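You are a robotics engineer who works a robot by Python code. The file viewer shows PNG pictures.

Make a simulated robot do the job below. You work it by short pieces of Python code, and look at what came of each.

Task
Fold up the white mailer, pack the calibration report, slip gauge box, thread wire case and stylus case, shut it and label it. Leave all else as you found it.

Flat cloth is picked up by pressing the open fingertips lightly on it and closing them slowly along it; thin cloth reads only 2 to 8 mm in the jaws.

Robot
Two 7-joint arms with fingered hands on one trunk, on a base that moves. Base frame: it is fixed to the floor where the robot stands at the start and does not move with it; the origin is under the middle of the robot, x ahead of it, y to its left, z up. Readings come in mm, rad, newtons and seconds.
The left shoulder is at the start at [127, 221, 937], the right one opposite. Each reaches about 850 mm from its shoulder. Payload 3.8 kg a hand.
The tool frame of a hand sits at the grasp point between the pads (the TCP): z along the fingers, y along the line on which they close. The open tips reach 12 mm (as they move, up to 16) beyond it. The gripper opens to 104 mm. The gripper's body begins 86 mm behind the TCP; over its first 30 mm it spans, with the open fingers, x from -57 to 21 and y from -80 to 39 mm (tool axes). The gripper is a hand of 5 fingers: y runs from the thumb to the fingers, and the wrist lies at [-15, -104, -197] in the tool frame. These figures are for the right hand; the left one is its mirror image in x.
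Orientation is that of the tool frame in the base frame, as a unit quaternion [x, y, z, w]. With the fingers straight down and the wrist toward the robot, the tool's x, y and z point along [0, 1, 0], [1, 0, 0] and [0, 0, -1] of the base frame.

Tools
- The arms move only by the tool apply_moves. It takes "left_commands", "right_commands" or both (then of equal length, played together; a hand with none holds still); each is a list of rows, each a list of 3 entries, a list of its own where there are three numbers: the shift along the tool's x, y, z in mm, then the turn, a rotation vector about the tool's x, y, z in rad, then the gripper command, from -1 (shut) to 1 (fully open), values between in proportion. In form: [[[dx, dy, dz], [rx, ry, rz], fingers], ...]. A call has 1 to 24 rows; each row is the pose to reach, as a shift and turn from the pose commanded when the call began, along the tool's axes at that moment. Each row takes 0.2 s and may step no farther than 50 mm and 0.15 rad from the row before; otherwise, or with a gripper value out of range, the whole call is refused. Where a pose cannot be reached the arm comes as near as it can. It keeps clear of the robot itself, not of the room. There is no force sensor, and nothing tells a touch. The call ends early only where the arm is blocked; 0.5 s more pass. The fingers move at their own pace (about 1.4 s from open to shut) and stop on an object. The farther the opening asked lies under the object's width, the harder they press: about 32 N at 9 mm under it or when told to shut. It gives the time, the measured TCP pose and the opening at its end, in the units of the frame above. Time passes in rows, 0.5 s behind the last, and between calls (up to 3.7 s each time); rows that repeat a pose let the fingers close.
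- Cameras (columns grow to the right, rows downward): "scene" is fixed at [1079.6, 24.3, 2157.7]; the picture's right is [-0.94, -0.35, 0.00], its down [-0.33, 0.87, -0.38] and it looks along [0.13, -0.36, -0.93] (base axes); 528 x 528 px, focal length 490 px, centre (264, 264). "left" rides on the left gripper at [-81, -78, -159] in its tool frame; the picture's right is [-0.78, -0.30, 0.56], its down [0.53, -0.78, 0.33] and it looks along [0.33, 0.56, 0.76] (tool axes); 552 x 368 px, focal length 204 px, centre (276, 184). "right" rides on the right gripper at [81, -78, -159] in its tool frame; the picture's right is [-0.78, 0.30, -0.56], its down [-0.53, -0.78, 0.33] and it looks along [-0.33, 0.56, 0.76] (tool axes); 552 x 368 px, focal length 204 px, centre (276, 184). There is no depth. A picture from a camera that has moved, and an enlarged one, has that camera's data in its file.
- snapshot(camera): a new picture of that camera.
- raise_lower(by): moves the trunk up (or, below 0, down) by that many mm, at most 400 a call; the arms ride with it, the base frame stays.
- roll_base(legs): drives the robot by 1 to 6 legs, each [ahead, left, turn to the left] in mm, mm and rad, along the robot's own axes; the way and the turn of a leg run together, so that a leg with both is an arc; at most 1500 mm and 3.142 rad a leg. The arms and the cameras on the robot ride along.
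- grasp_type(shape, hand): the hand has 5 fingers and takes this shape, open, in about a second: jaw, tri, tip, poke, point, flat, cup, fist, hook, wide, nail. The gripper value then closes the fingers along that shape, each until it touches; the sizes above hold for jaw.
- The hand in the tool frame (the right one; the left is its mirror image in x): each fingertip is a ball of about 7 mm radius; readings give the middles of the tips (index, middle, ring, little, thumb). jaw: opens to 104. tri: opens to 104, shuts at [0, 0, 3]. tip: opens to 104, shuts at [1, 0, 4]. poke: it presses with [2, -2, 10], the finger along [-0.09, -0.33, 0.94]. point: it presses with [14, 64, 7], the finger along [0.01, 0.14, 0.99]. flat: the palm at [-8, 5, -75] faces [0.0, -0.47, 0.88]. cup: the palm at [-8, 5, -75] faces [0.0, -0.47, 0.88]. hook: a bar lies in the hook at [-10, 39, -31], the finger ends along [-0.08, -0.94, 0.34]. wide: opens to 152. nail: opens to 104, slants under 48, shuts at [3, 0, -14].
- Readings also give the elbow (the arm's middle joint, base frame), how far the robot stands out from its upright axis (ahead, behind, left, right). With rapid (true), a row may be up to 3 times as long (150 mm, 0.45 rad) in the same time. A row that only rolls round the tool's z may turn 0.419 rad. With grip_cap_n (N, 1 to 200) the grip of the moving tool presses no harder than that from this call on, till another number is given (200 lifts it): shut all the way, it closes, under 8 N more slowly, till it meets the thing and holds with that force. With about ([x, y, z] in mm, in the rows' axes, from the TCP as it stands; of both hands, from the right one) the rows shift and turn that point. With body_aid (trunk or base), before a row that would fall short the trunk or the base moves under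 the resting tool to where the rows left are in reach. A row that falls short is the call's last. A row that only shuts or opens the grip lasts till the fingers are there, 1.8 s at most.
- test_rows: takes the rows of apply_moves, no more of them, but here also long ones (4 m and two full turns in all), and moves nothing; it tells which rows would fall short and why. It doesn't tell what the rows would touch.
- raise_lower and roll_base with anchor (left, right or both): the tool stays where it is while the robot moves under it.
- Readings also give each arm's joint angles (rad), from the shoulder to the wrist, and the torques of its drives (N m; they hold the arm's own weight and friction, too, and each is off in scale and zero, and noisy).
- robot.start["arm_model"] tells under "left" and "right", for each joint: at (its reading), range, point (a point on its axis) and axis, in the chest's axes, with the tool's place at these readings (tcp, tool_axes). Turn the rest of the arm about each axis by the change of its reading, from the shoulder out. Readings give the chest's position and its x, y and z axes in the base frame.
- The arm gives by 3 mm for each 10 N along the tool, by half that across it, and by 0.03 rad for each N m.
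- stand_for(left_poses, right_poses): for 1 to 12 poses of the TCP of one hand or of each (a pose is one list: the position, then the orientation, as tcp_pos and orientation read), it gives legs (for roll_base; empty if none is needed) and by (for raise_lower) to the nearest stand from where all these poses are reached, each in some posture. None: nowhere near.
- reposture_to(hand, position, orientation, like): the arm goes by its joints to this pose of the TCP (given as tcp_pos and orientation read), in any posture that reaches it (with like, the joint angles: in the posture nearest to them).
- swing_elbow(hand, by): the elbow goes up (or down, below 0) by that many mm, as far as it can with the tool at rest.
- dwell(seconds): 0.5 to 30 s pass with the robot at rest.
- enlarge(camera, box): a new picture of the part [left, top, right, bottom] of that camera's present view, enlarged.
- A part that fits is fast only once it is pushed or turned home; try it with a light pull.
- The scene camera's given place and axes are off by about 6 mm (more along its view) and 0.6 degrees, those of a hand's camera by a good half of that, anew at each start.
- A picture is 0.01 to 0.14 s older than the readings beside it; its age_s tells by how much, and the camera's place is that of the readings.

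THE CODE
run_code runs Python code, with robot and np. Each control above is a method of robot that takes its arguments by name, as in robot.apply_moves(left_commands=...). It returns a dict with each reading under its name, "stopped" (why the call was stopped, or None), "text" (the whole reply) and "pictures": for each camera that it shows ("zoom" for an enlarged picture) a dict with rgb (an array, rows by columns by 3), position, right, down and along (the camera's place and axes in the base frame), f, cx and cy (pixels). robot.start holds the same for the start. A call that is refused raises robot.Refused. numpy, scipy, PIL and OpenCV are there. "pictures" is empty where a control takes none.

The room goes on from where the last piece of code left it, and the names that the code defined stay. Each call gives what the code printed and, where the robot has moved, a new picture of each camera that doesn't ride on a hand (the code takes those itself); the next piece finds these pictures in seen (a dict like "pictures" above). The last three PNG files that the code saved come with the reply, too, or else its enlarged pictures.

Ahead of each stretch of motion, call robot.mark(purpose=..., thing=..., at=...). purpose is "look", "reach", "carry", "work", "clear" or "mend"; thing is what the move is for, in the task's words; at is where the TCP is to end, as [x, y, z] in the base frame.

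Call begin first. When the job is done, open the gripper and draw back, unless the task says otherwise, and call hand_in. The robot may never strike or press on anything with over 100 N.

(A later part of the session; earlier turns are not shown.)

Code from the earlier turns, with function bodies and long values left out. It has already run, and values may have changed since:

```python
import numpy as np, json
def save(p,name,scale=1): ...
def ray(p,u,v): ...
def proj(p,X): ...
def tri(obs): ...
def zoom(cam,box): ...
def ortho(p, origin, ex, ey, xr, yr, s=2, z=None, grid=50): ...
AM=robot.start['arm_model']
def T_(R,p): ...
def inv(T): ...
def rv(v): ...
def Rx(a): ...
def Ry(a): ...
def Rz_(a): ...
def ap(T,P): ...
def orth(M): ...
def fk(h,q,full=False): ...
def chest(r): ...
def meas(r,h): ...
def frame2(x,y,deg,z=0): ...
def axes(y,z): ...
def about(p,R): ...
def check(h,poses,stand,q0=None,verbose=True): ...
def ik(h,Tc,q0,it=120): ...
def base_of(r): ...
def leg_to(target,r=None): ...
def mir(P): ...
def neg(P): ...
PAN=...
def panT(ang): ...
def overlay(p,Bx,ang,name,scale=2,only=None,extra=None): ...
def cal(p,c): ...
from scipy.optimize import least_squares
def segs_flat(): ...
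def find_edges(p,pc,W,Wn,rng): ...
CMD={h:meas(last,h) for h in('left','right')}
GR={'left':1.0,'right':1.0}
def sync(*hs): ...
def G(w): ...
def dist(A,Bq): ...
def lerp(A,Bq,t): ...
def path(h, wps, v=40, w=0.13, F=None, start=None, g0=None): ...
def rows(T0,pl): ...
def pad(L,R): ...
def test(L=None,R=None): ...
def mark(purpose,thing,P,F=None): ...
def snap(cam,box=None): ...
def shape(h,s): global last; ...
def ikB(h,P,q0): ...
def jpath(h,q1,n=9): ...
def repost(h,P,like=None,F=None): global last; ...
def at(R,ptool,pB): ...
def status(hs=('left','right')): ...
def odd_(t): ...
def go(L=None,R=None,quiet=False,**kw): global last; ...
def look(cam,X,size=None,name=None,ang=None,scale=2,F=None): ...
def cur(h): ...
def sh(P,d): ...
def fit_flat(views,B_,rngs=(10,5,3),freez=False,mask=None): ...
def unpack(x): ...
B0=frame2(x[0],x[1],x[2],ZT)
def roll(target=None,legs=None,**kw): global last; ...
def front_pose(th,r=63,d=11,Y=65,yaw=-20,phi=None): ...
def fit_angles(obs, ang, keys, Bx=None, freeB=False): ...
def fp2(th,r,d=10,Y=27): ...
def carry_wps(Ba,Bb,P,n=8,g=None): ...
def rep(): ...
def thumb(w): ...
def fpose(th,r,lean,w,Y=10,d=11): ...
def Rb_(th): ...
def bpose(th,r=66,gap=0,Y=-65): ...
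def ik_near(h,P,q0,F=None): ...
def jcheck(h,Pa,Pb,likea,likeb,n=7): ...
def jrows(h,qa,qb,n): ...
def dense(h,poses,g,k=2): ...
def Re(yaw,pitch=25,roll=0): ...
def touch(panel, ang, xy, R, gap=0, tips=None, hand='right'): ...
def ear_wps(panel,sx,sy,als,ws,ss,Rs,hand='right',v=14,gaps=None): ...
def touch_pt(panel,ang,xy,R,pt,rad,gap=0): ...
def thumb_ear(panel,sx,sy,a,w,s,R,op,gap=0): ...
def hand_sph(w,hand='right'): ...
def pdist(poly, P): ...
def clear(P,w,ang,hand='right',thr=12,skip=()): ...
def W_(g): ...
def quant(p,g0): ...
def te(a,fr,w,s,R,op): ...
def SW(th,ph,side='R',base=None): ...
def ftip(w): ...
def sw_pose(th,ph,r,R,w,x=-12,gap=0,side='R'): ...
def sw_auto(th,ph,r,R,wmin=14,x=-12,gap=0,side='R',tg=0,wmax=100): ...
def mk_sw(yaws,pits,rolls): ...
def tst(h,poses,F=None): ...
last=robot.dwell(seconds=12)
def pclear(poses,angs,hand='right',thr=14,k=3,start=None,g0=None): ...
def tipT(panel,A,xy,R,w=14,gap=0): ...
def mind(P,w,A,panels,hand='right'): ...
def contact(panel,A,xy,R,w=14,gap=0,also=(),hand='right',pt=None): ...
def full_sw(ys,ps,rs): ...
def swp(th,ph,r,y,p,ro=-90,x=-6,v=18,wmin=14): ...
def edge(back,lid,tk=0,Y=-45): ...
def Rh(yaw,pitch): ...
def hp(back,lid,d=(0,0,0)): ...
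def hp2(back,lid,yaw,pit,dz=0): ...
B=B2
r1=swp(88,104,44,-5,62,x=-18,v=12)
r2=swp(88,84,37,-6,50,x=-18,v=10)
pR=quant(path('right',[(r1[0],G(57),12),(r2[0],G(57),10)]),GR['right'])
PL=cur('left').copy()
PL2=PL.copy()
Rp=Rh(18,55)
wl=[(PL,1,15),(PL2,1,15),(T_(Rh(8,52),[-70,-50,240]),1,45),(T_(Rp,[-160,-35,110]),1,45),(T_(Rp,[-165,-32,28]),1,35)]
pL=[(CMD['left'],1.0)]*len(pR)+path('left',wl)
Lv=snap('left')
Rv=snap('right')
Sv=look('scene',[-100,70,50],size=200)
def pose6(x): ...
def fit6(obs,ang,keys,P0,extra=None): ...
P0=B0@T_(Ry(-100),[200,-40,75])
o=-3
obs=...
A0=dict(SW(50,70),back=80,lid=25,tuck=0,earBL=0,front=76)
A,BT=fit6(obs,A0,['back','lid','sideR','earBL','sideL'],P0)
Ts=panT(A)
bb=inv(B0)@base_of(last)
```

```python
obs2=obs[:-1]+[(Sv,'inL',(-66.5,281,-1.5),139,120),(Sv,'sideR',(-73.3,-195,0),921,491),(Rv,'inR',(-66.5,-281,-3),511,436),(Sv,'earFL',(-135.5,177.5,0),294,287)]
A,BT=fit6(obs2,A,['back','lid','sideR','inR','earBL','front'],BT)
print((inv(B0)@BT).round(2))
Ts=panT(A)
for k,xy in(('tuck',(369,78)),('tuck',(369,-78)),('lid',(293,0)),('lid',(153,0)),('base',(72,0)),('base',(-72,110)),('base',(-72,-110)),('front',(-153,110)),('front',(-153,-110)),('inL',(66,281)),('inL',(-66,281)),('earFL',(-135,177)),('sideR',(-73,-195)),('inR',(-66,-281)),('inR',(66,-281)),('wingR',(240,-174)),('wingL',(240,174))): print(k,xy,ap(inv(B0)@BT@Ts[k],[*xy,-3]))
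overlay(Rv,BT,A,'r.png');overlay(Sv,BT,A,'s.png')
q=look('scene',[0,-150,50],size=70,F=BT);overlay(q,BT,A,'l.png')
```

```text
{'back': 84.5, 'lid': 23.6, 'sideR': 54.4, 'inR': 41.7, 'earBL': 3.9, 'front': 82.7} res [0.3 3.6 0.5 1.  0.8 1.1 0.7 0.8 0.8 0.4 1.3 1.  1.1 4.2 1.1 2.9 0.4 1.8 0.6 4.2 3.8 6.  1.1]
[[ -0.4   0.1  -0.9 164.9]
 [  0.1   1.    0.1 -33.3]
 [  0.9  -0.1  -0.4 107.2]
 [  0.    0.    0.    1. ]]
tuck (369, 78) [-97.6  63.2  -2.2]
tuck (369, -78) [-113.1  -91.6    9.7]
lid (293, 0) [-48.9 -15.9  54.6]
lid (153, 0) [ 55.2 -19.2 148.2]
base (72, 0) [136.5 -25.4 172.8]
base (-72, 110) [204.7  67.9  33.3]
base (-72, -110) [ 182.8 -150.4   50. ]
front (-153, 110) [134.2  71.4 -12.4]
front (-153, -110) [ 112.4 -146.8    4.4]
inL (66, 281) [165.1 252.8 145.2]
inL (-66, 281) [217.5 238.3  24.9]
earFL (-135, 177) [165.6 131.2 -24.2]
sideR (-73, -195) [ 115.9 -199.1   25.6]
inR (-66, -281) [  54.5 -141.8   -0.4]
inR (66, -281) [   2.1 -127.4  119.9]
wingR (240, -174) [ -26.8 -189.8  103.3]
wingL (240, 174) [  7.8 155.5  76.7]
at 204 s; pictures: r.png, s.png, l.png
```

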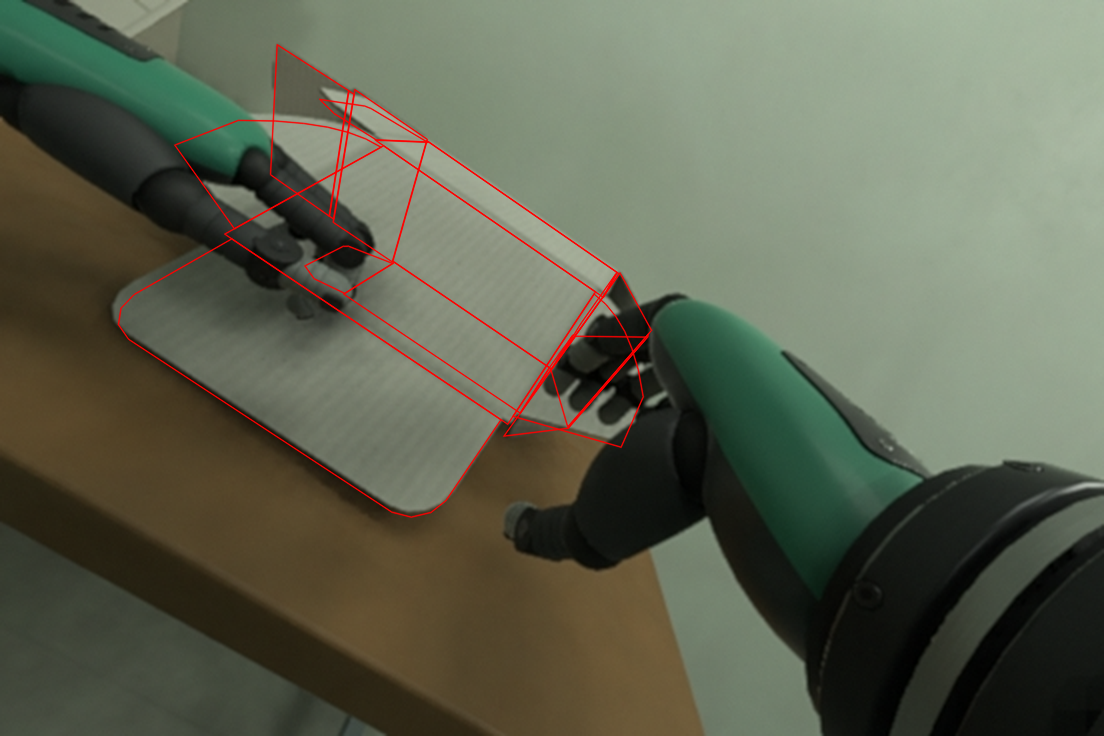

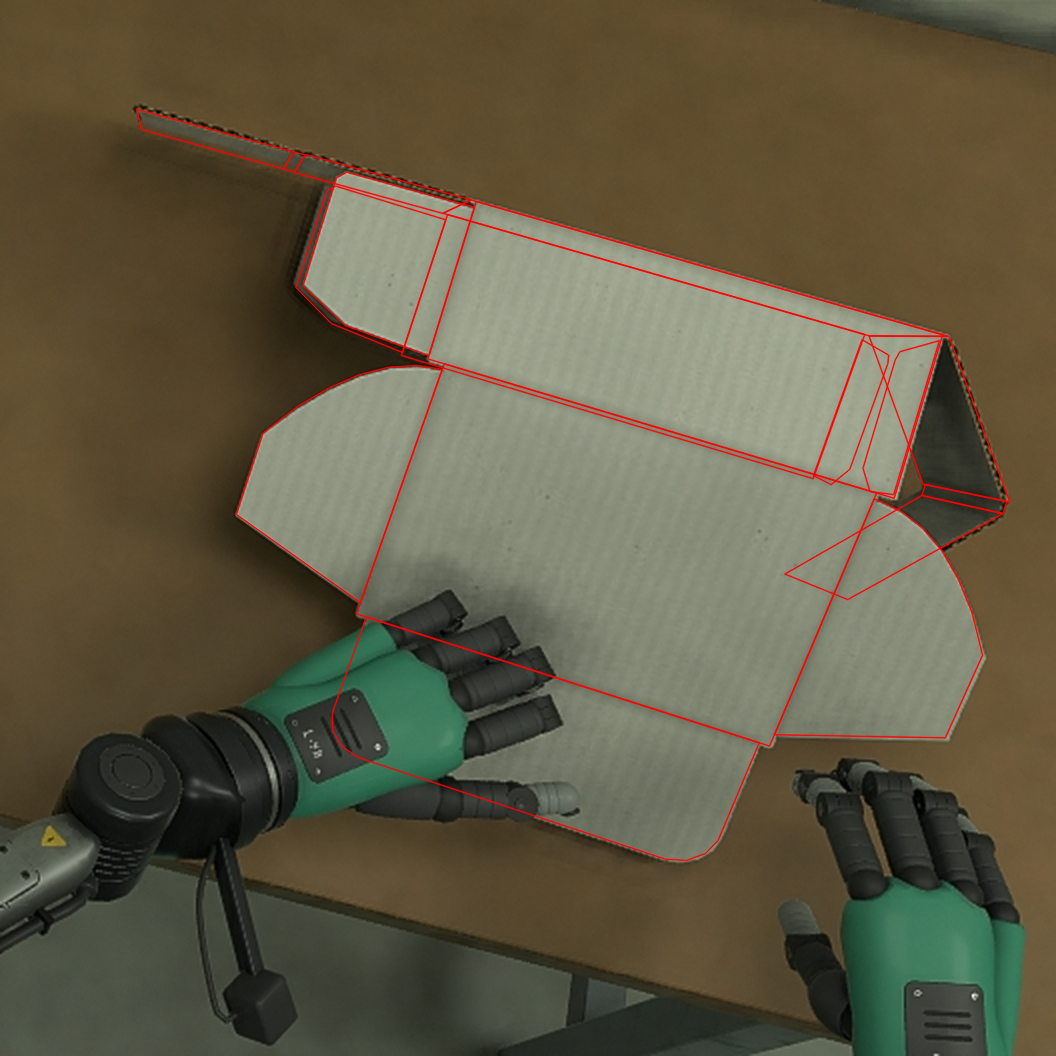

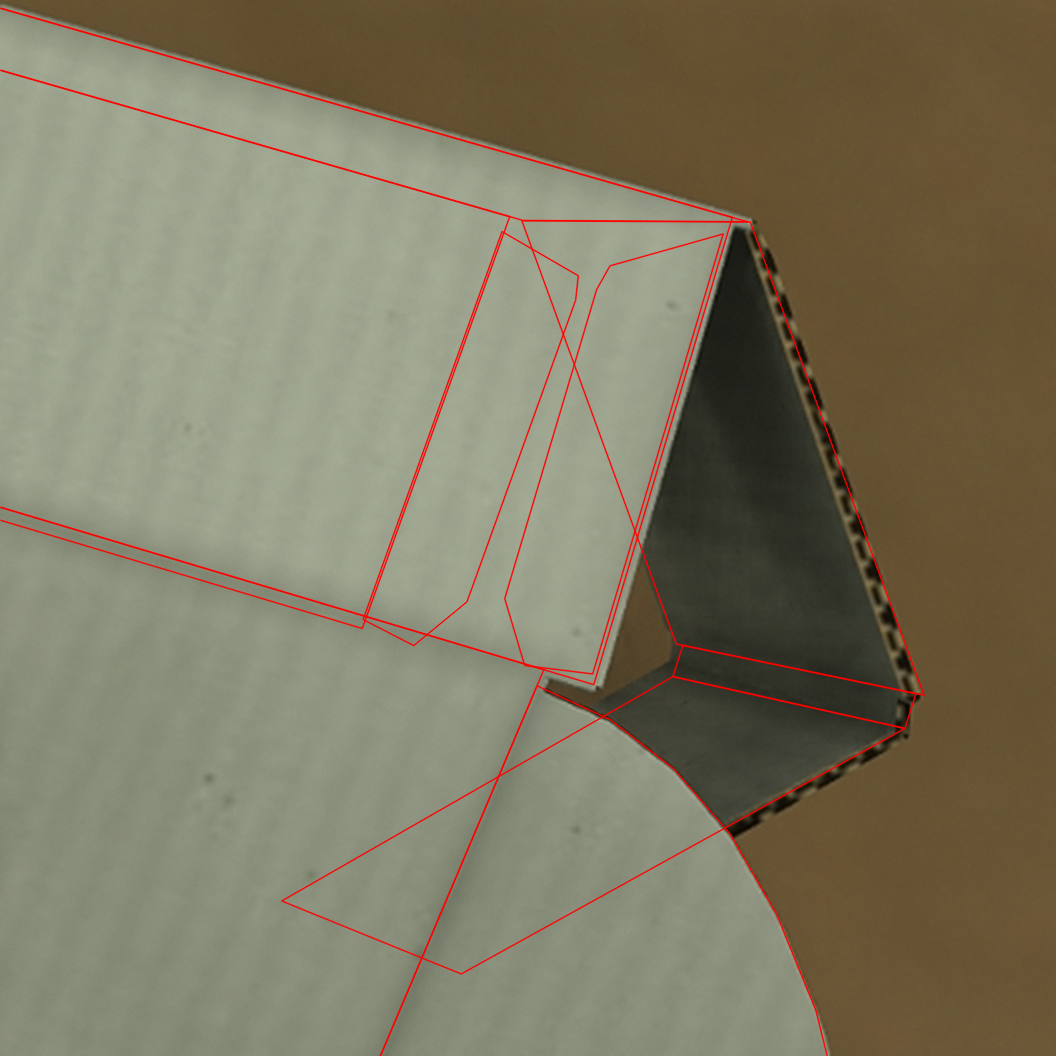

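```python
AT=dict(A);AT.update(earFL=0,earBL=0,earFR=84,earBR=75)
def Lgrip(psi=10,p=10,z=60,Y=101):
    zz=np.array([-np.sin(np.radians(psi))*np.cos(np.radians(p)),-np.cos(np.radians(psi))*np.cos(np.radians(p)),-np.sin(np.radians(p))])
    return T_(axes([np.cos(np.radians(psi)),-np.sin(np.radians(psi)),0],zz),[73.5,Y,z])
def onback(P,a): return panT(a)['back']@inv(panT({'back':90})['back'])@P
def clearF(Pw,w,ang,F,hand,thr=15):
    S,N=hand_sph(w,hand);X=ap(inv(F)@Pw,S[:,:3]);Ts=panT(ang);out=[]
    for k,(par,hp,ax,poly) in PAN.items():
        d=pdist(poly,ap(inv(Ts[k]),X))-S[:,3];i=d.argmin()
        if d[i]<thr: out.append(f'{k}:{N[i]} {d[i]:.0f}')
    X0=ap(inv(B0)@Pw,S[:,:3]);dx=np.maximum(-172-X0[:,0],0);dy=np.maximum(-315-X0[:,1],0);dz=np.maximum(X0[:,2],0)+np.maximum(-45-X0[:,2],0)
    d=np.sqrt(dx**2+dy**2+dz**2)-S[:,3];i=d.argmin()
    if d[i]<thr+20: out.append(f'bench:{N[i]} {d[i]:.0f}')
    return out
for psi,p in((0,10),(10,10),(12,4),(16,4)):
    Pw=BT@onback(Lgrip(psi,p),AT);print(psi,p,ap(inv(B0)@Pw,[[0,0,0],[15,-104,-197],[-81,-78,-159]]).round(0).tolist(),clearF(Pw,5,AT,BT,'left'),clearF(Pw,50,AT,BT,'left'))
Pw=BT@onback(Lgrip(12,5),AT);BN=B0@frame2(50,-45,0);Pe=BN@Lgrip(12,5)
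C0=chest(last)
for dx in(0,80,120,160):
    Cn=B0@T_(np.eye(3),[dx,20,0])@inv(B0)@C0;q=np.array([1.3,0.6,-1.2,1.2,0,1.2,1.0])
    for P in(Pe,lerp(Pw,Pe,0.5),Pw):
        q,e=ik('left',inv(Cn)@P,q,200);print(dx,q.round(2).tolist(),round(e,3),ap(inv(B0)@Cn,fk('left',q,True)[1][3]))
print(AM['left']['range'])
```

```text
0 10 [[89.0, 79.0, 147.0], [123.0, 265.0, 28.0], [26.0, 220.0, 29.0]] ['base:lit0 14', 'back:idx0 -0', 'lid:idx0 11', 'earBL:lit0 -0', 'sideL:lit0 11', 'bench:wrist -10'] ['earBL:palm 5', 'bench:wrist -10']
10 10 [[89.0, 79.0, 147.0], [113.0, 283.0, 60.0], [19.0, 234.0, 52.0]] ['back:idx0 -1', 'lid:idx0 11', 'earBL:th1 -1', 'sideL:lit0 13', 'bench:wrist 22'] ['earBL:palm 7', 'bench:wrist 22']
12 4 [[89.0, 79.0, 147.0], [130.0, 286.0, 74.0], [33.0, 246.0, 63.0]] ['base:lit0 13', 'back:idx0 -1', 'lid:idx0 11', 'wingL:idx0 15', 'earBL:th1 -2', 'sideL:palm 11', 'spL:palm 10', 'inL:palm 6'] ['earBL:th2 7', 'sideL:palm 11', 'spL:palm 10', 'inL:palm 6']
16 4 [[89.0, 79.0, 147.0], [126.0, 291.0, 88.0], [29.0, 249.0, 74.0]] ['base:lit0 13', 'back:idx0 -1', 'lid:idx0 10', 'wingL:idx0 15', 'earBL:th2 -5', 'sideL:lit0 12', 'spL:palm 11', 'inL:palm 7'] ['earBL:th2 2', 'sideL:palm 13', 'spL:palm 11', 'inL:palm 7']
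0 [1.24, 0.19, -1.38, 0.13, -0.1, 1.14, 2.69] 0.223 [-304.8  199.7  226.4]
0 [1.2, 0.19, -1.03, 0.13, -0.11, 1.45, 1.78] 0.282 [-306.1  204.9  225.1]
0 [1.26, 0.2, -0.91, 0.13, -0.23, 1.86, 1.02] 0.392 [-299.   209.6  244.6]
80 [1.14, 0.28, -1.15, 0.29, -0.3, 1.18, 2.67] 0.023 [-239.1  228.9  207.7]
80 [1.09, 0.25, -0.79, 0.25, -0.31, 1.51, 1.78] 0.086 [-240.8  224.5  202.7]
80 [1.16, 0.25, -0.72, 0.25, -0.37, 1.91, 1.03] 0.186 [-231.3  227.   222.7]
120 [1.17, 0.57, -1.59, 0.79, 0.17, 0.96, 2.54] 0.0 [-225.1  305.7  218.9]
120 [1.01, 0.35, -0.93, 0.45, -0.15, 1.46, 1.76] 0.0 [-220.5  252.   184. ]
120 [1.2, 0.2, -0.81, 0.08, -0.32, 2.01, 0.97] 0.08 [-184.1  209.8  231.6]
160 [1.16, 0.74, -1.63, 1.09, 0.25, 0.84, 2.44] 0.0 [-211.3  347.9  228.3]
160 [0.86, 0.59, -1.01, 0.9, -0.01, 1.27, 1.7] 0.0 [-226.6  313.9  169.1]
160 [1.04, 0.39, -0.92, 0.5, -0.15, 1.88, 0.98] 0.0 [-177.7  261.9  193.9]
[[-1.15192, 2.96706], [-0.40143, 2.56563], [-2.56563, 2.56563], [0.03491, 2.51327], [-2.86234, 2.86234], [-2.00713, 2.00713], [-3.00197, 3.00197]]
at 204 s; pictures: none, as the robot has not moved
```

```python
Pw=BT@onback(Lgrip(11,9),AT);Pw0=inv(B0)@Pw
cl=inv(B0)@CMD['left'];cr=inv(B0)@CMD['right']
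l1=cl.copy();l1[:3,3]+=[-20,15,70]
l2=T_(Pw0[:3,:3],[-125,205,175])
r1=cr.copy();r1[:3,3]+=[-15,-40,30]
r2=T_(Re(-25,45,-90),[-150,-330,160])
pL=path('left',[(l1,1,35),(l2,1,45)],F=B0);pR=path('right',[(r1,None,35),(r2,G(60),45)],F=B0)
test(pL,pR)
```

```text
12 rows: every row is in reach
left fingertips at the last pose, as now bent (base frame): [[980.0, -297.0, 1054.0], [977.0, -314.0, 1063.0], [987.0, -331.0, 1064.0], [1007.0, -348.0, 1062.0], [996.0, -249.0, 1057.0]]
right fingertips at the last pose, as now bent (base frame): [[462.0, -354.0, 1032.0], [458.0, -371.0, 1032.0], [450.0, -386.0, 1035.0], [438.0, -397.0, 1045.0], [413.0, -345.0, 983.0]]
at 204 s; pictures: scene
```

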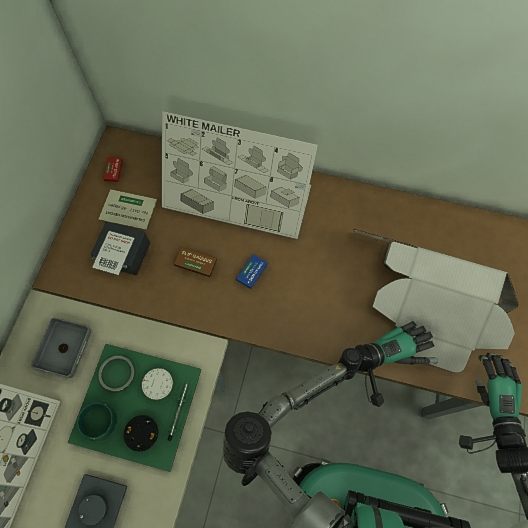

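```python
mark('mend','white mailer: back wall, to set it upright',Pw0,F=B0)
go(pL,pR)
shape('left','jaw')
roll(legs=[[168.,15.,0.]])
Lv=snap('left');Rv=snap('right');Sv=look('scene',[0,60,50],size=200,F=BT)
overlay(Lv,BT,AT,'l.png');overlay(Rv,BT,AT,'r.png');overlay(Sv,BT,AT,'s.png')
for h in('left','right'): print(h,(inv(B0)@CMD[h])[:3,3],last[h+'_joint angles'])
```

```text
left tcpB [-347.6  -16.3  175. ] lag [-2.1  0.1  0. ] rot [1.6 1.6 2.8] w 40.0 q [1.04, 0.83, -1.24, 0.77, 0.27, 1.97, 0.94] elb [-562.4 -233.8  228.4]
   tipsB [[-365.6, -31.0, 204.4], [-355.5, -17.3, 213.9], [-356.8, 3.5, 214.4], [-369.1, 25.3, 212.6], [-398.5, -70.5, 206.7]] 
   tipsT [[-7.4, 32.8, -16.5], [10.4, 37.1, -9.7], [-49.6, 48.5, -41.4]] tau [14.04, 4.57, 5.32, -0.2, 0.77, -0.18, 0.1]
right tcpB [ 156.2 -202.4  160.4] lag [-1.2 -1.8  0.4] rot [-1.5 -2.7 -0.9] w 60.4 q [-1.08, 1.54, 0.85, 1.84, -0.02, 0.84, 1.28] elb [ 286.3 -645.5  333.5]
   tipsB [[131.4, -187.4, 183.4], [142.0, -173.7, 183.2], [155.3, -163.4, 186.3], [170.2, -157.2, 196.9], [174.2, -219.4, 131.3]] 
   tipsT [[5.7, 36.4, 3.7], [-11.6, 37.3, 4.9], [0.4, -38.1, 3.2]] tau [7.21, 4.12, 8.54, 0.66, 0.99, 0.39, -0.04]
left jaw 96.5 [[-5.4, 56.4, 2.3], [10.9, 58.8, 4.1], [28.3, 57.1, 0.1], [44.5, 57.1, -19.3], [-4.7, -54.1, 2.5]]
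None [] [674.1, -31.5, -1.428] [567.0, 372.0, 532.0, 572.0] [-270.0, 187.0]
base in B [-191.1 -398.8] 74.36591139902404
left [ 36.2 225.7 174.2] [1.04, 0.829, -1.244, 0.766, 0.271, 1.969, 0.939]
right [  11.8 -311.2  159.8] [-1.084, 1.536, 0.846, 1.841, -0.017, 0.843, 1.276]
at 211 s; pictures: scene, l.png, r.png, s.png
```

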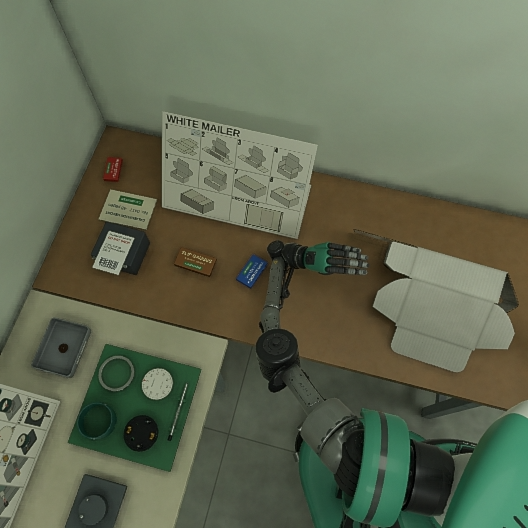

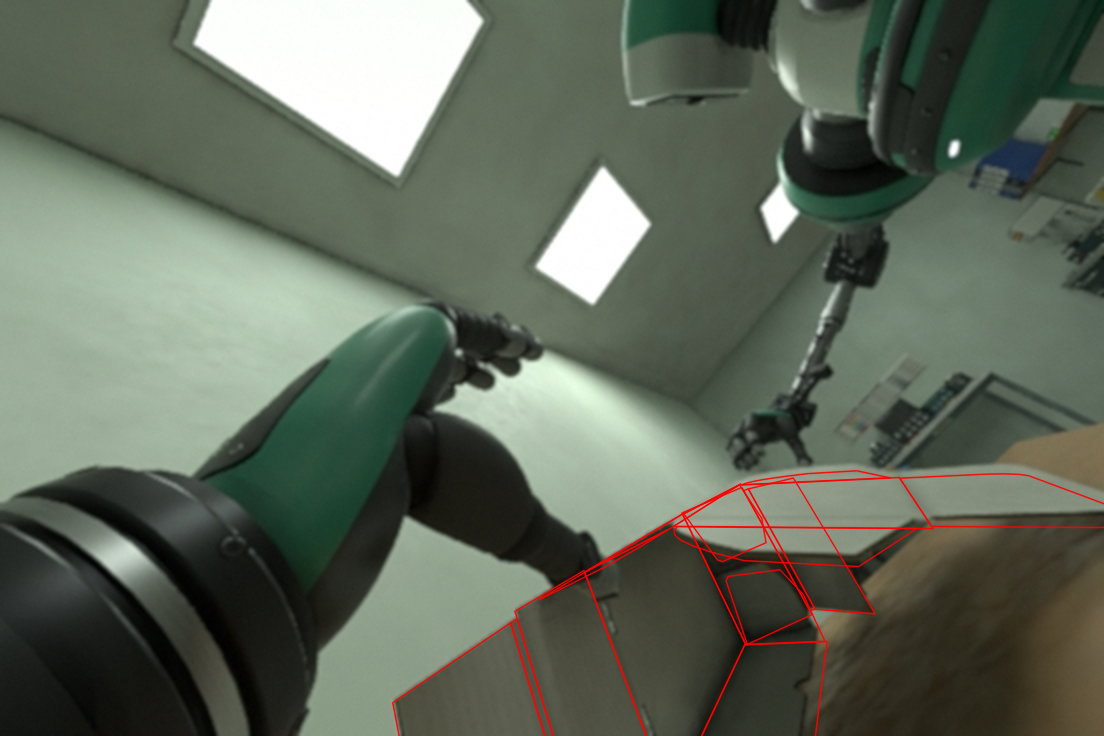

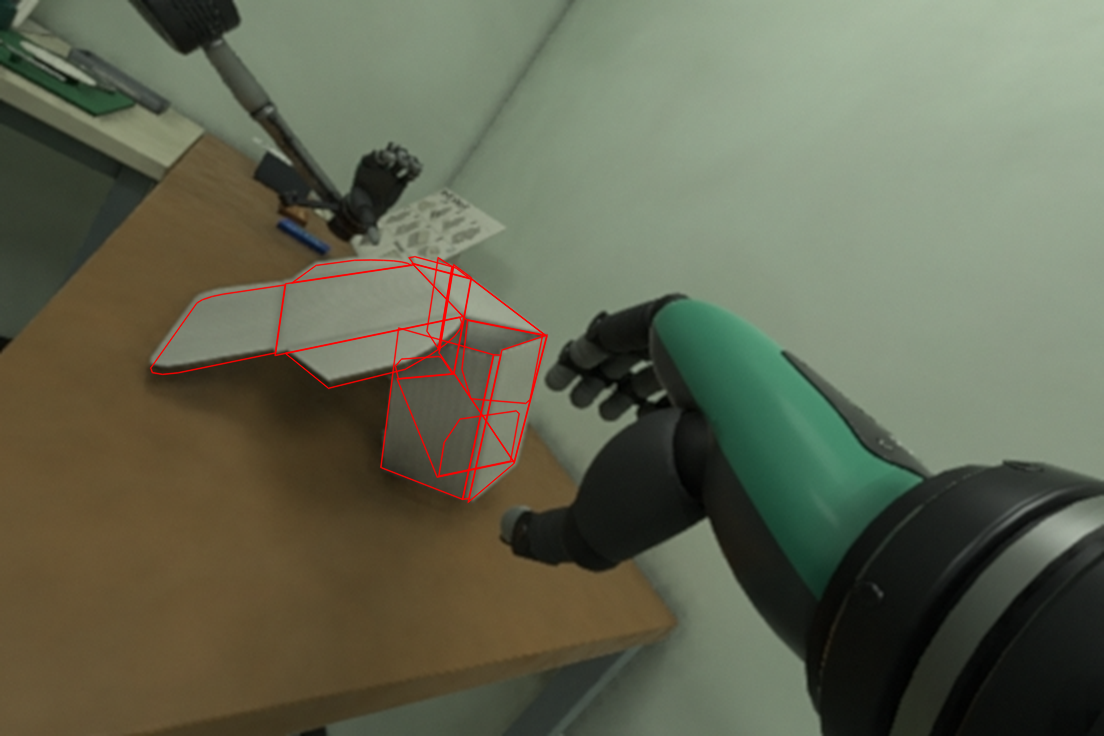

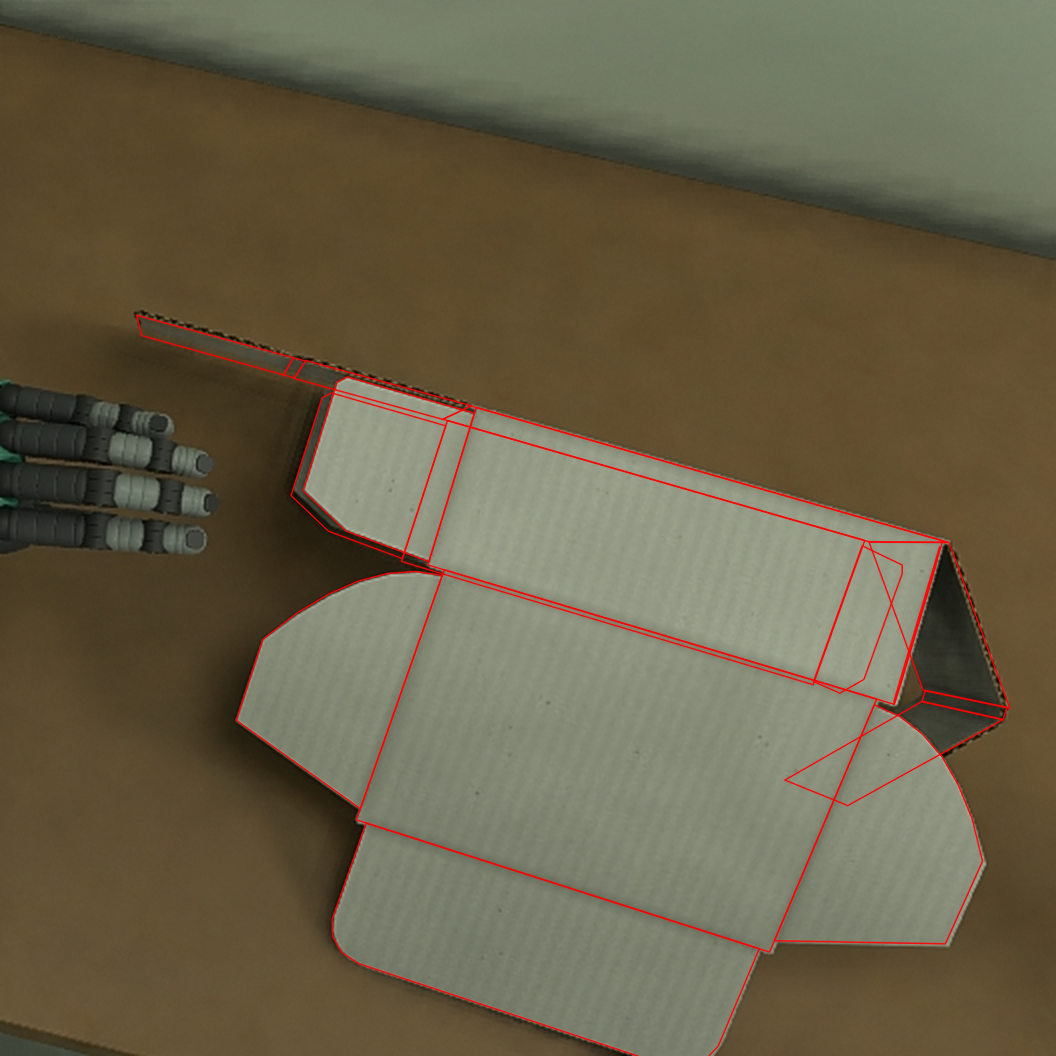

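```python
LG=Lgrip(11,9,z=61,Y=101)
Pw=BT@onback(LG,AT);Pw0=inv(B0)@Pw
def onT(d): return inv(B0)@BT@onback(T_(LG[:3,:3],LG[:3,3]+np.array(d,float)),AT)
wl=[(onT([3,100,10]),G(62),35),(onT([2,50,3]),G(50),30),(Pw0,G(36),20)]
for p in wl: print(p[0][:3,3],clearF(B0@p[0],W_(p[1]),AT,BT,'left'))
pL=quant(path('left',wl,F=B0),GR['left'])
test(pL)
BN=B0@frame2(60,-35,0);Pe0=inv(B0)@BN@LG
def roll_pose(s,z): 
    P=lerp(Pw0,Pe0,s);P[2,3]=z;return P
up=[(roll_pose(0.1,172),-1,15),(roll_pose(0.4,184),-1,20),(roll_pose(0.7,178),-1,20),(roll_pose(0.92,140),-1,20),(roll_pose(1,105),-1,20),(Pe0,-1,15)]
print(tst('left',wl+up,F=B0))
```

```text
[ 87.9 179.4 139. ] ['bench:wrist 19']
[ 89.8 129.2 144. ] ['bench:wrist 24']
[ 88.3  79.2 146.9] ['back:idx0 14', 'earBL:th2 7', 'bench:wrist 27']
7 rows: left hand would fall short: row 2, 3, 4 (row 2: joint 6 at its end (1 is at the shoulder); short by 20.0 mm and 0.017 rad; another posture of the arm reaches the last pose; with body_aid the robot looks for a place from which the rows are in reach)
left fingertips at the last pose, as now bent (base frame): [[857.0, -521.0, 1051.0], [859.0, -537.0, 1058.0], [867.0, -552.0, 1063.0], [887.0, -563.0, 1064.0], [874.0, -563.0, 942.0]]
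left hand would fall short: row 1, 2 (row 1: joint 6 at its end (1 is at the shoulder); short by 42.0 mm and 0.0 rad; another posture of the arm reaches the last pose; with body_aid the robot looks for a place from which the rows are in reach)
at 211 s; pictures: scene
```

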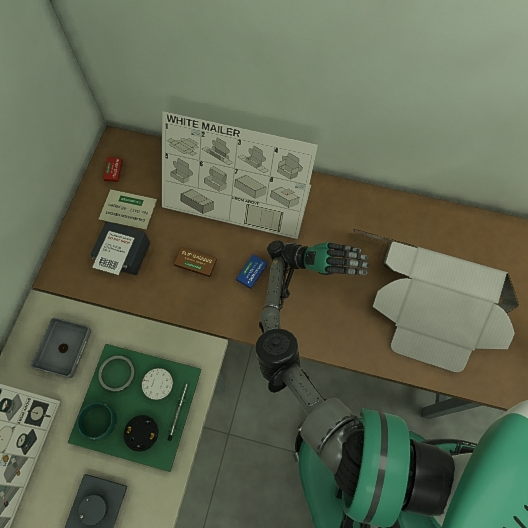

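```python
def onG(psi,p,z,Y,dx=0):
    P=Lgrip(psi,p,z,Y);P[0,3]+=dx;return inv(B0)@BT@onback(P,AT)
for pp,pf in((22,12),(28,16)):
    LG=Lgrip(12,pf,z=59,Y=102);Pw0=inv(B0)@BT@onback(LG,AT)
    wl=[(onG(18,pp,80,200,4),G(62),35),(onG(15,(pp+pf)/2,67,150,2),G(50),30),(Pw0,G(36),20)]
    pL=quant(path('left',wl,F=B0),GR['left'])
    for P,g in pL: print((inv(B0)@P)[:3,3],clearF(P,W_(g),AT,BT,'left'))
    test(pL)
```

```text
[ 51.7 208.8 160.7] []
[ 67.3 191.9 147.2] ['bench:wrist 34']
[ 80.1 172.  138. ] ['bench:cam 25']
[ 84.6 143.2 141.4] ['bench:wrist 27']
[ 87.5 119.  144. ] ['earBL:th1 13', 'bench:wrist 27']
[ 88.9  99.5 145.7] ['earBL:th1 9', 'bench:wrist 27']
[ 90.3  80.1 147.5] ['back:idx0 14', 'earBL:th2 6', 'bench:wrist 27']
7 rows: every row is in reach
left fingertips at the last pose, as now bent (base frame): [[857.0, -524.0, 1051.0], [860.0, -539.0, 1058.0], [868.0, -553.0, 1063.0], [889.0, -563.0, 1064.0], [876.0, -565.0, 943.0]]
[ 51.7 208.8 160.7] []
[ 67.3 191.9 147.2] ['bench:wrist 28']
[ 80.1 172.  138. ] ['bench:cam 18']
[ 84.6 143.2 141.4] ['bench:wrist 20']
[ 87.5 119.  144. ] ['earBL:th1 13', 'bench:wrist 22']
[ 88.9  99.5 145.7] ['earBL:th1 10', 'bench:wrist 22']
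[ 90.3  80.1 147.5] ['back:idx0 14', 'earBL:th2 7', 'bench:wrist 23']
7 rows: every row is in reach
left fingertips at the last pose, as now bent (base frame): [[857.0, -524.0, 1051.0], [861.0, -539.0, 1059.0], [870.0, -553.0, 1063.0], [892.0, -561.0, 1064.0], [876.0, -565.0, 943.0]]
at 211 s; pictures: scene
```

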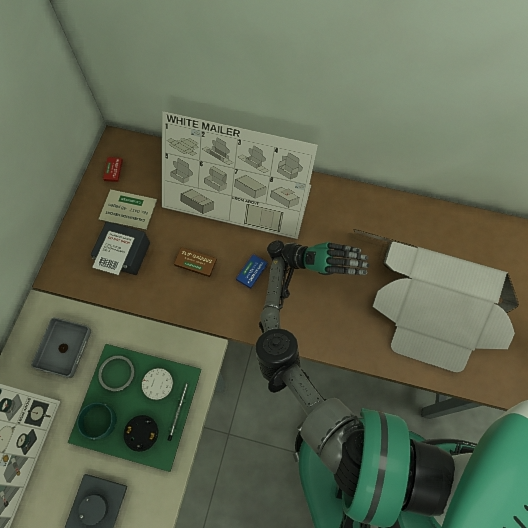

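```python
pp,pf=22,12
LG=Lgrip(12,pf,z=59,Y=102);Pw0=inv(B0)@BT@onback(LG,AT)
wl=[(onG(18,pp,80,200,5),G(62),35),(onG(15,(pp+pf)/2,67,150,3),G(50),30),(onG(12,pf,59,102,1),G(36),20)]
pL=quant(path('left',wl,F=B0),GR['left'])
mark('reach','white mailer: back wall',Pw0,F=B0)
go(pL)
Lv=snap('left');Rv=snap('right');Sv=look('scene',[30,100,50],size=130,F=BT)
overlay(Lv,BT,AT,'l.png');overlay(Rv,BT,AT,'r.png');overlay(Sv,BT,AT,'s.png')
```

```text
left tcpB [-162.2  150.7  150. ] lag [-0.2 -0.6  1.6] rot [-2.9  4.5 -3.9] w 36.7 q [1.05, 0.56, -1.24, 0.76, 0.19, 1.71, 0.8] elb [-459.9  -55.   199.7]
   tipsB [[-158.6, 136.4, 171.0], [-156.5, 151.2, 177.5], [-158.1, 167.6, 183.5], [-168.0, 182.7, 191.6], [-159.1, 159.9, 124.9]] 
   tipsT [[-5.8, 24.6, 4.4], [10.4, 25.8, 4.0], [0.7, -26.7, 3.2]] tau [15.13, 2.16, 5.7, 0.37, 0.9, 0.04, 0.0]
at 213 s; pictures: scene, l.png, r.png, s.png
```

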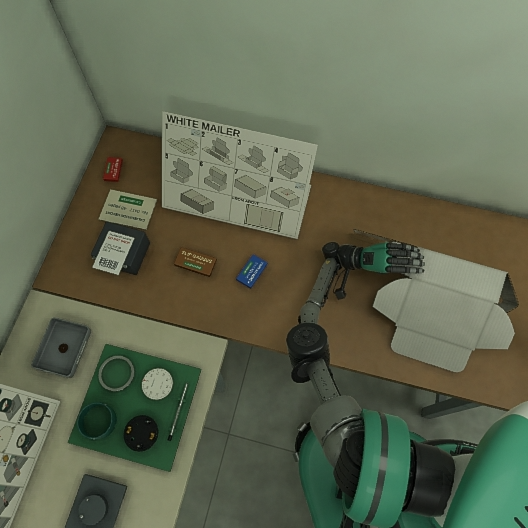

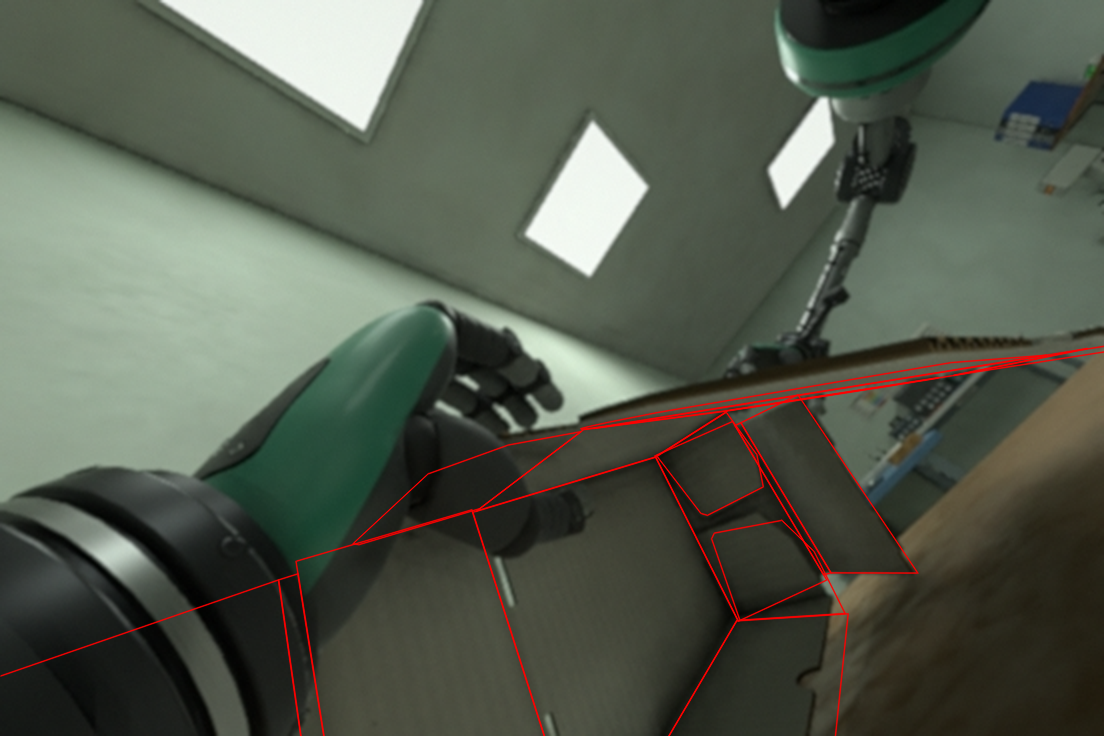

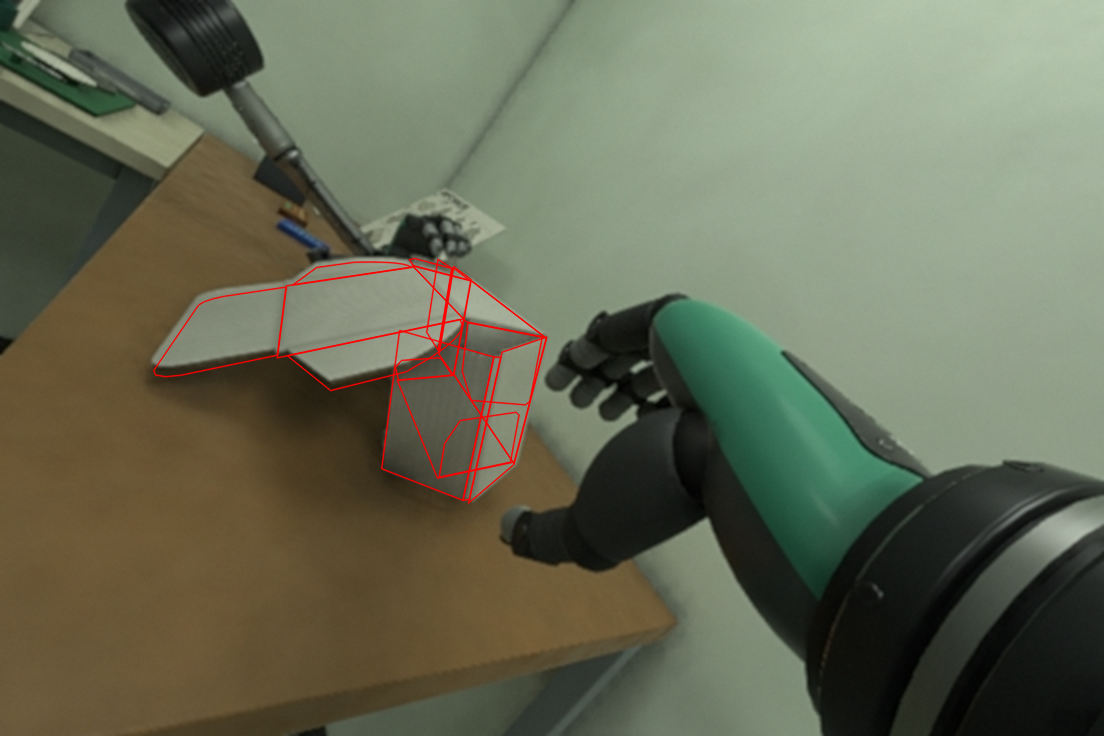

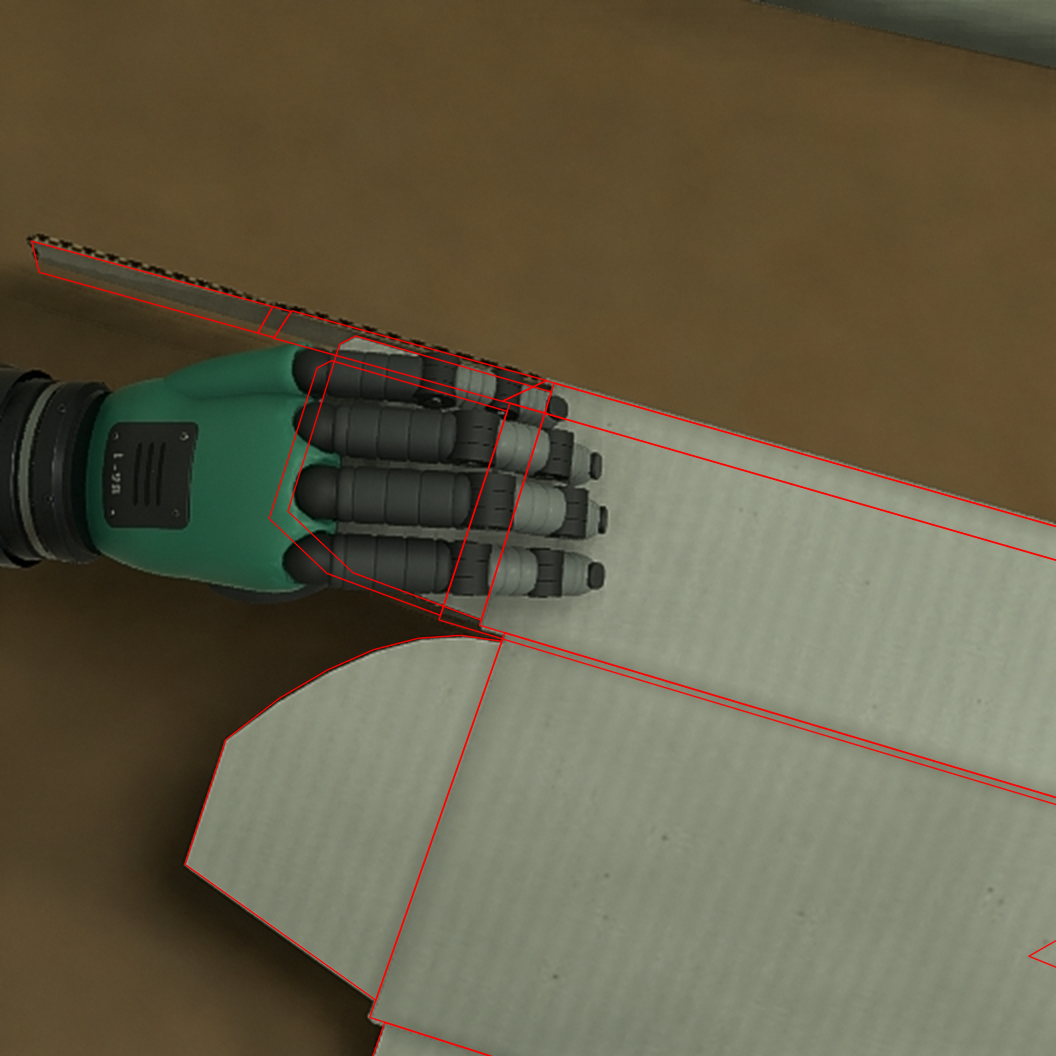

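```python
P=CMD['left'].copy();P[2,3]+=1.5
go([(P,-1.0)],grip_cap_n=200)
Pw0=inv(B0)@CMD['left'];Pe0=inv(B0)@BN@LG
up=[(roll_pose(0.08,168),-1,12),(roll_pose(0.4,184),-1,18),(roll_pose(0.7,178),-1,18),(roll_pose(0.92,140),-1,18),(roll_pose(1,105),-1,18),(Pe0,-1,12)]
print(tst('left',up,F=B0))
mark('mend','white mailer: set it upright',Pe0,F=B0)
go(path('left',up[:2],F=B0,w=0.09))
Lv=snap('left');Rv=snap('right');Sv=look('scene',[30,0,50],size=200,F=BT)
BH=meas(last,'left')@inv(onback(LG,AT))
overlay(Lv,BH,AT,'l.png');overlay(Rv,BH,AT,'r.png');overlay(Sv,BH,AT,'s.png')
```

```text
left tcpB [-164.4  151.4  152.1] lag [-2.5  0.1  2.2] rot [-2.9  4.5 -3.9] w 20.2 q [1.05, 0.57, -1.24, 0.76, 0.19, 1.71, 0.8] elb [-461.   -53.8  201.2]
   tipsB [[-161.7, 139.9, 164.1], [-158.9, 155.8, 170.4], [-159.9, 172.0, 177.7], [-169.2, 187.7, 186.0], [-161.4, 156.7, 135.7]] 
   tipsT [[-6.3, 15.2, 3.6], [11.0, 15.8, 3.8], [0.0, -17.2, 3.2]] tau [15.66, 2.86, 5.46, 0.67, 0.88, 0.05, 0.04]
every row is in reach
left tcpB [-151.4  166.7  184.6] lag [0.3 0.4 0.6] rot [-2.6  2.9 -2.9] w 0.1 q [1.1, 0.85, -1.35, 1.24, 0.36, 1.12, 1.39] elb [-537.   -67.3  240.2]
   tipsB [[-145.4, 162.0, 190.7], [-146.1, 177.3, 181.9], [-147.5, 192.4, 174.0], [-156.1, 209.3, 171.4], [-151.9, 162.3, 177.7]] 
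   tipsT [[-5.8, 5.6, 5.6], [11.4, 2.7, 3.1], [-1.4, -7.8, 2.0]] tau [14.72, 2.61, 7.81, 0.17, 0.62, 0.25, 0.02]
at 216 s; pictures: scene, l.png, r.png, s.png
```

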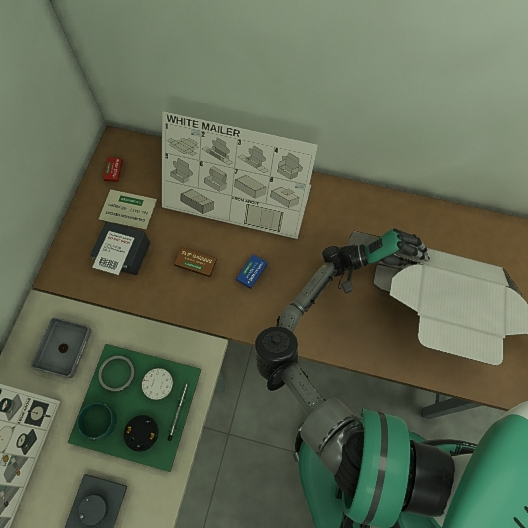

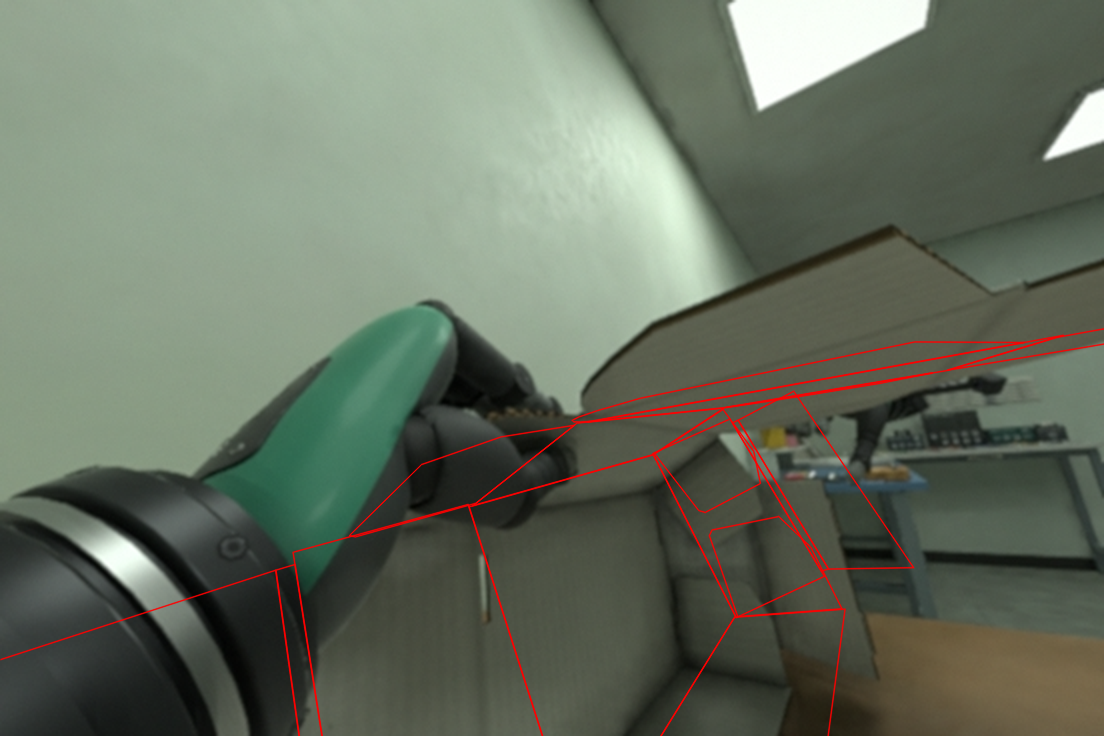

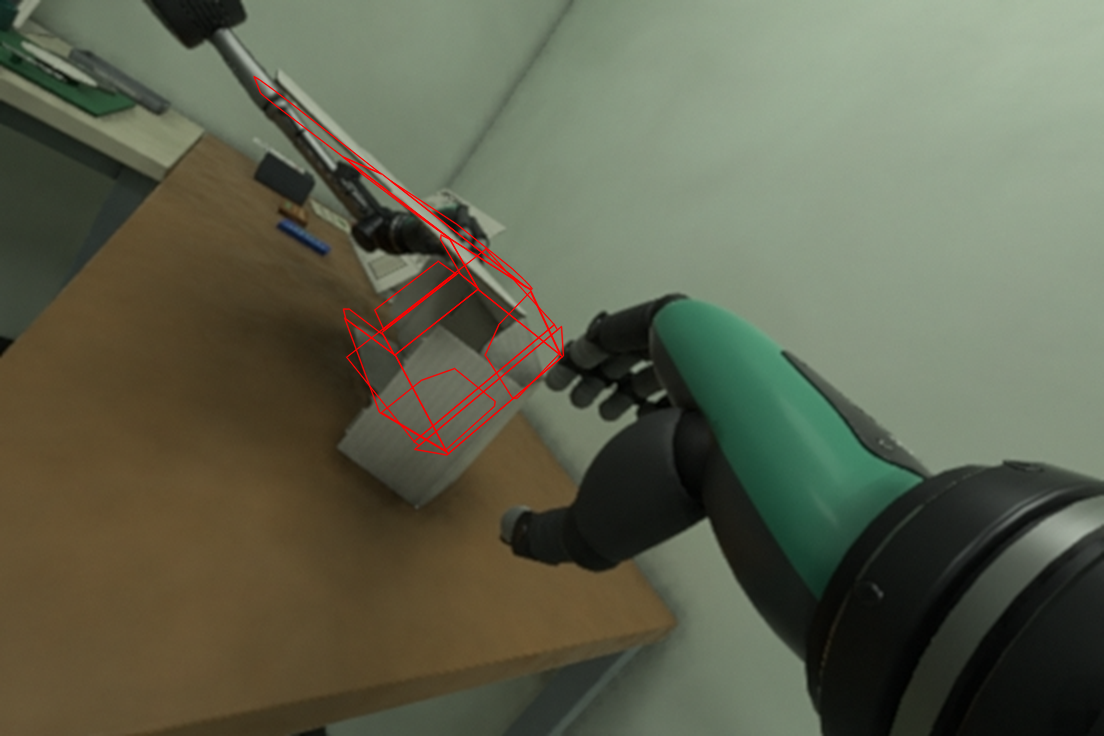

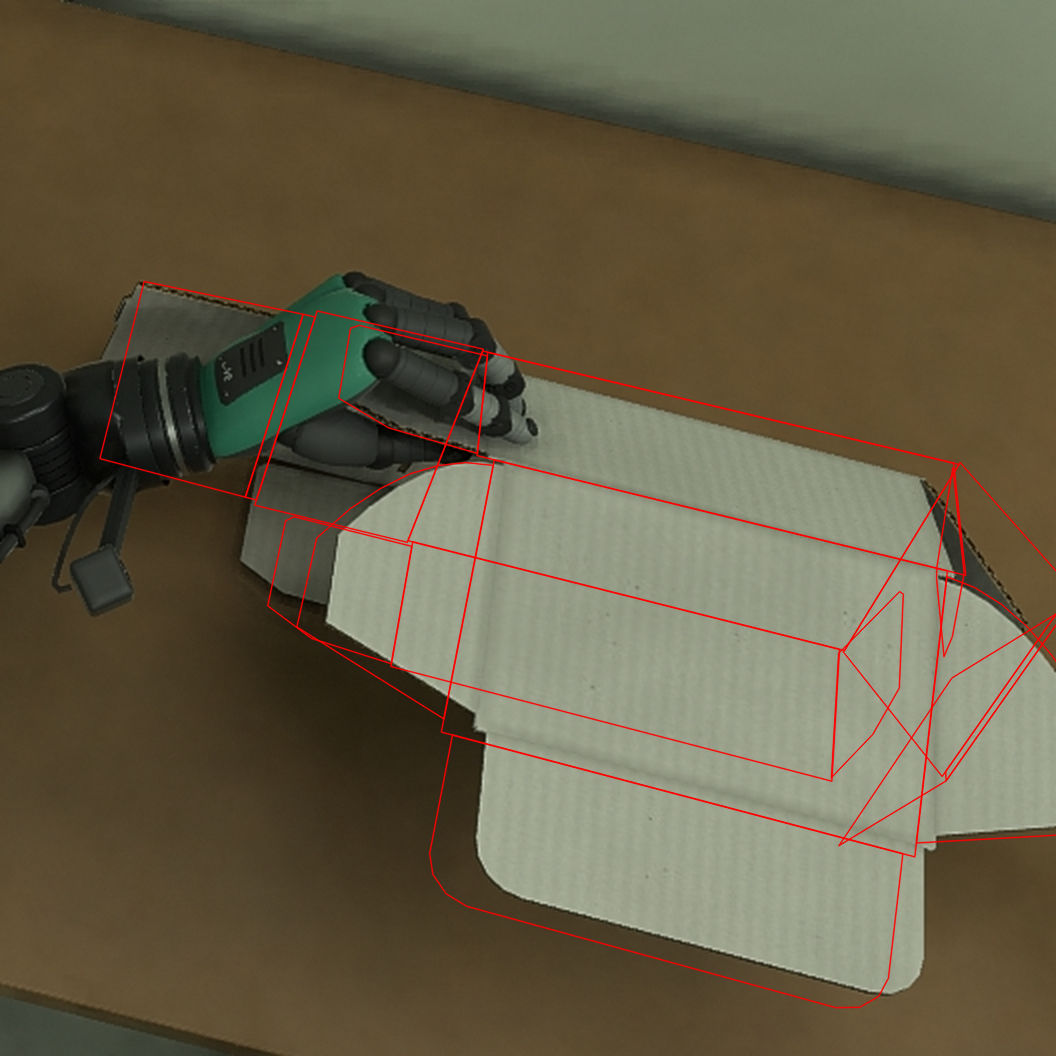

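```python
go(path('left',up[2:4]+[(roll_pose(1,95),-1,16)],F=B0,w=0.09))
Lv=snap('left');Rv=snap('right');Sv=look('scene',[0,0,50],size=200,F=BN)
B=BN.copy();ANG=dict(AT,back=90,lid=20,front=88)
overlay(Lv,B,ANG,'l.png');overlay(Rv,B,ANG,'r.png');overlay(Sv,B,ANG,'s.png')
```

```text
left tcpB [-137.2  189.8   95.4] lag [-0.9  0.9  0.4] rot [0.8 1.7 3. ] w 0.1 q [1.38, 0.82, -1.81, 1.21, 0.26, 0.75, 2.48] elb [-521.2  -47.3  275.6]
   tipsB [[-130.0, 191.0, 100.3], [-135.5, 191.6, 82.6], [-141.8, 193.8, 67.7], [-156.4, 199.6, 56.8], [-139.2, 181.9, 95.8]] 
   tipsT [[-6.0, 4.6, 4.5], [12.4, 2.4, 3.3], [-0.8, -7.8, 2.0]] tau [15.81, 1.88, 7.99, -1.18, 0.61, 0.26, -0.09]
at 219 s; pictures: scene, l.png, r.png, s.png
```

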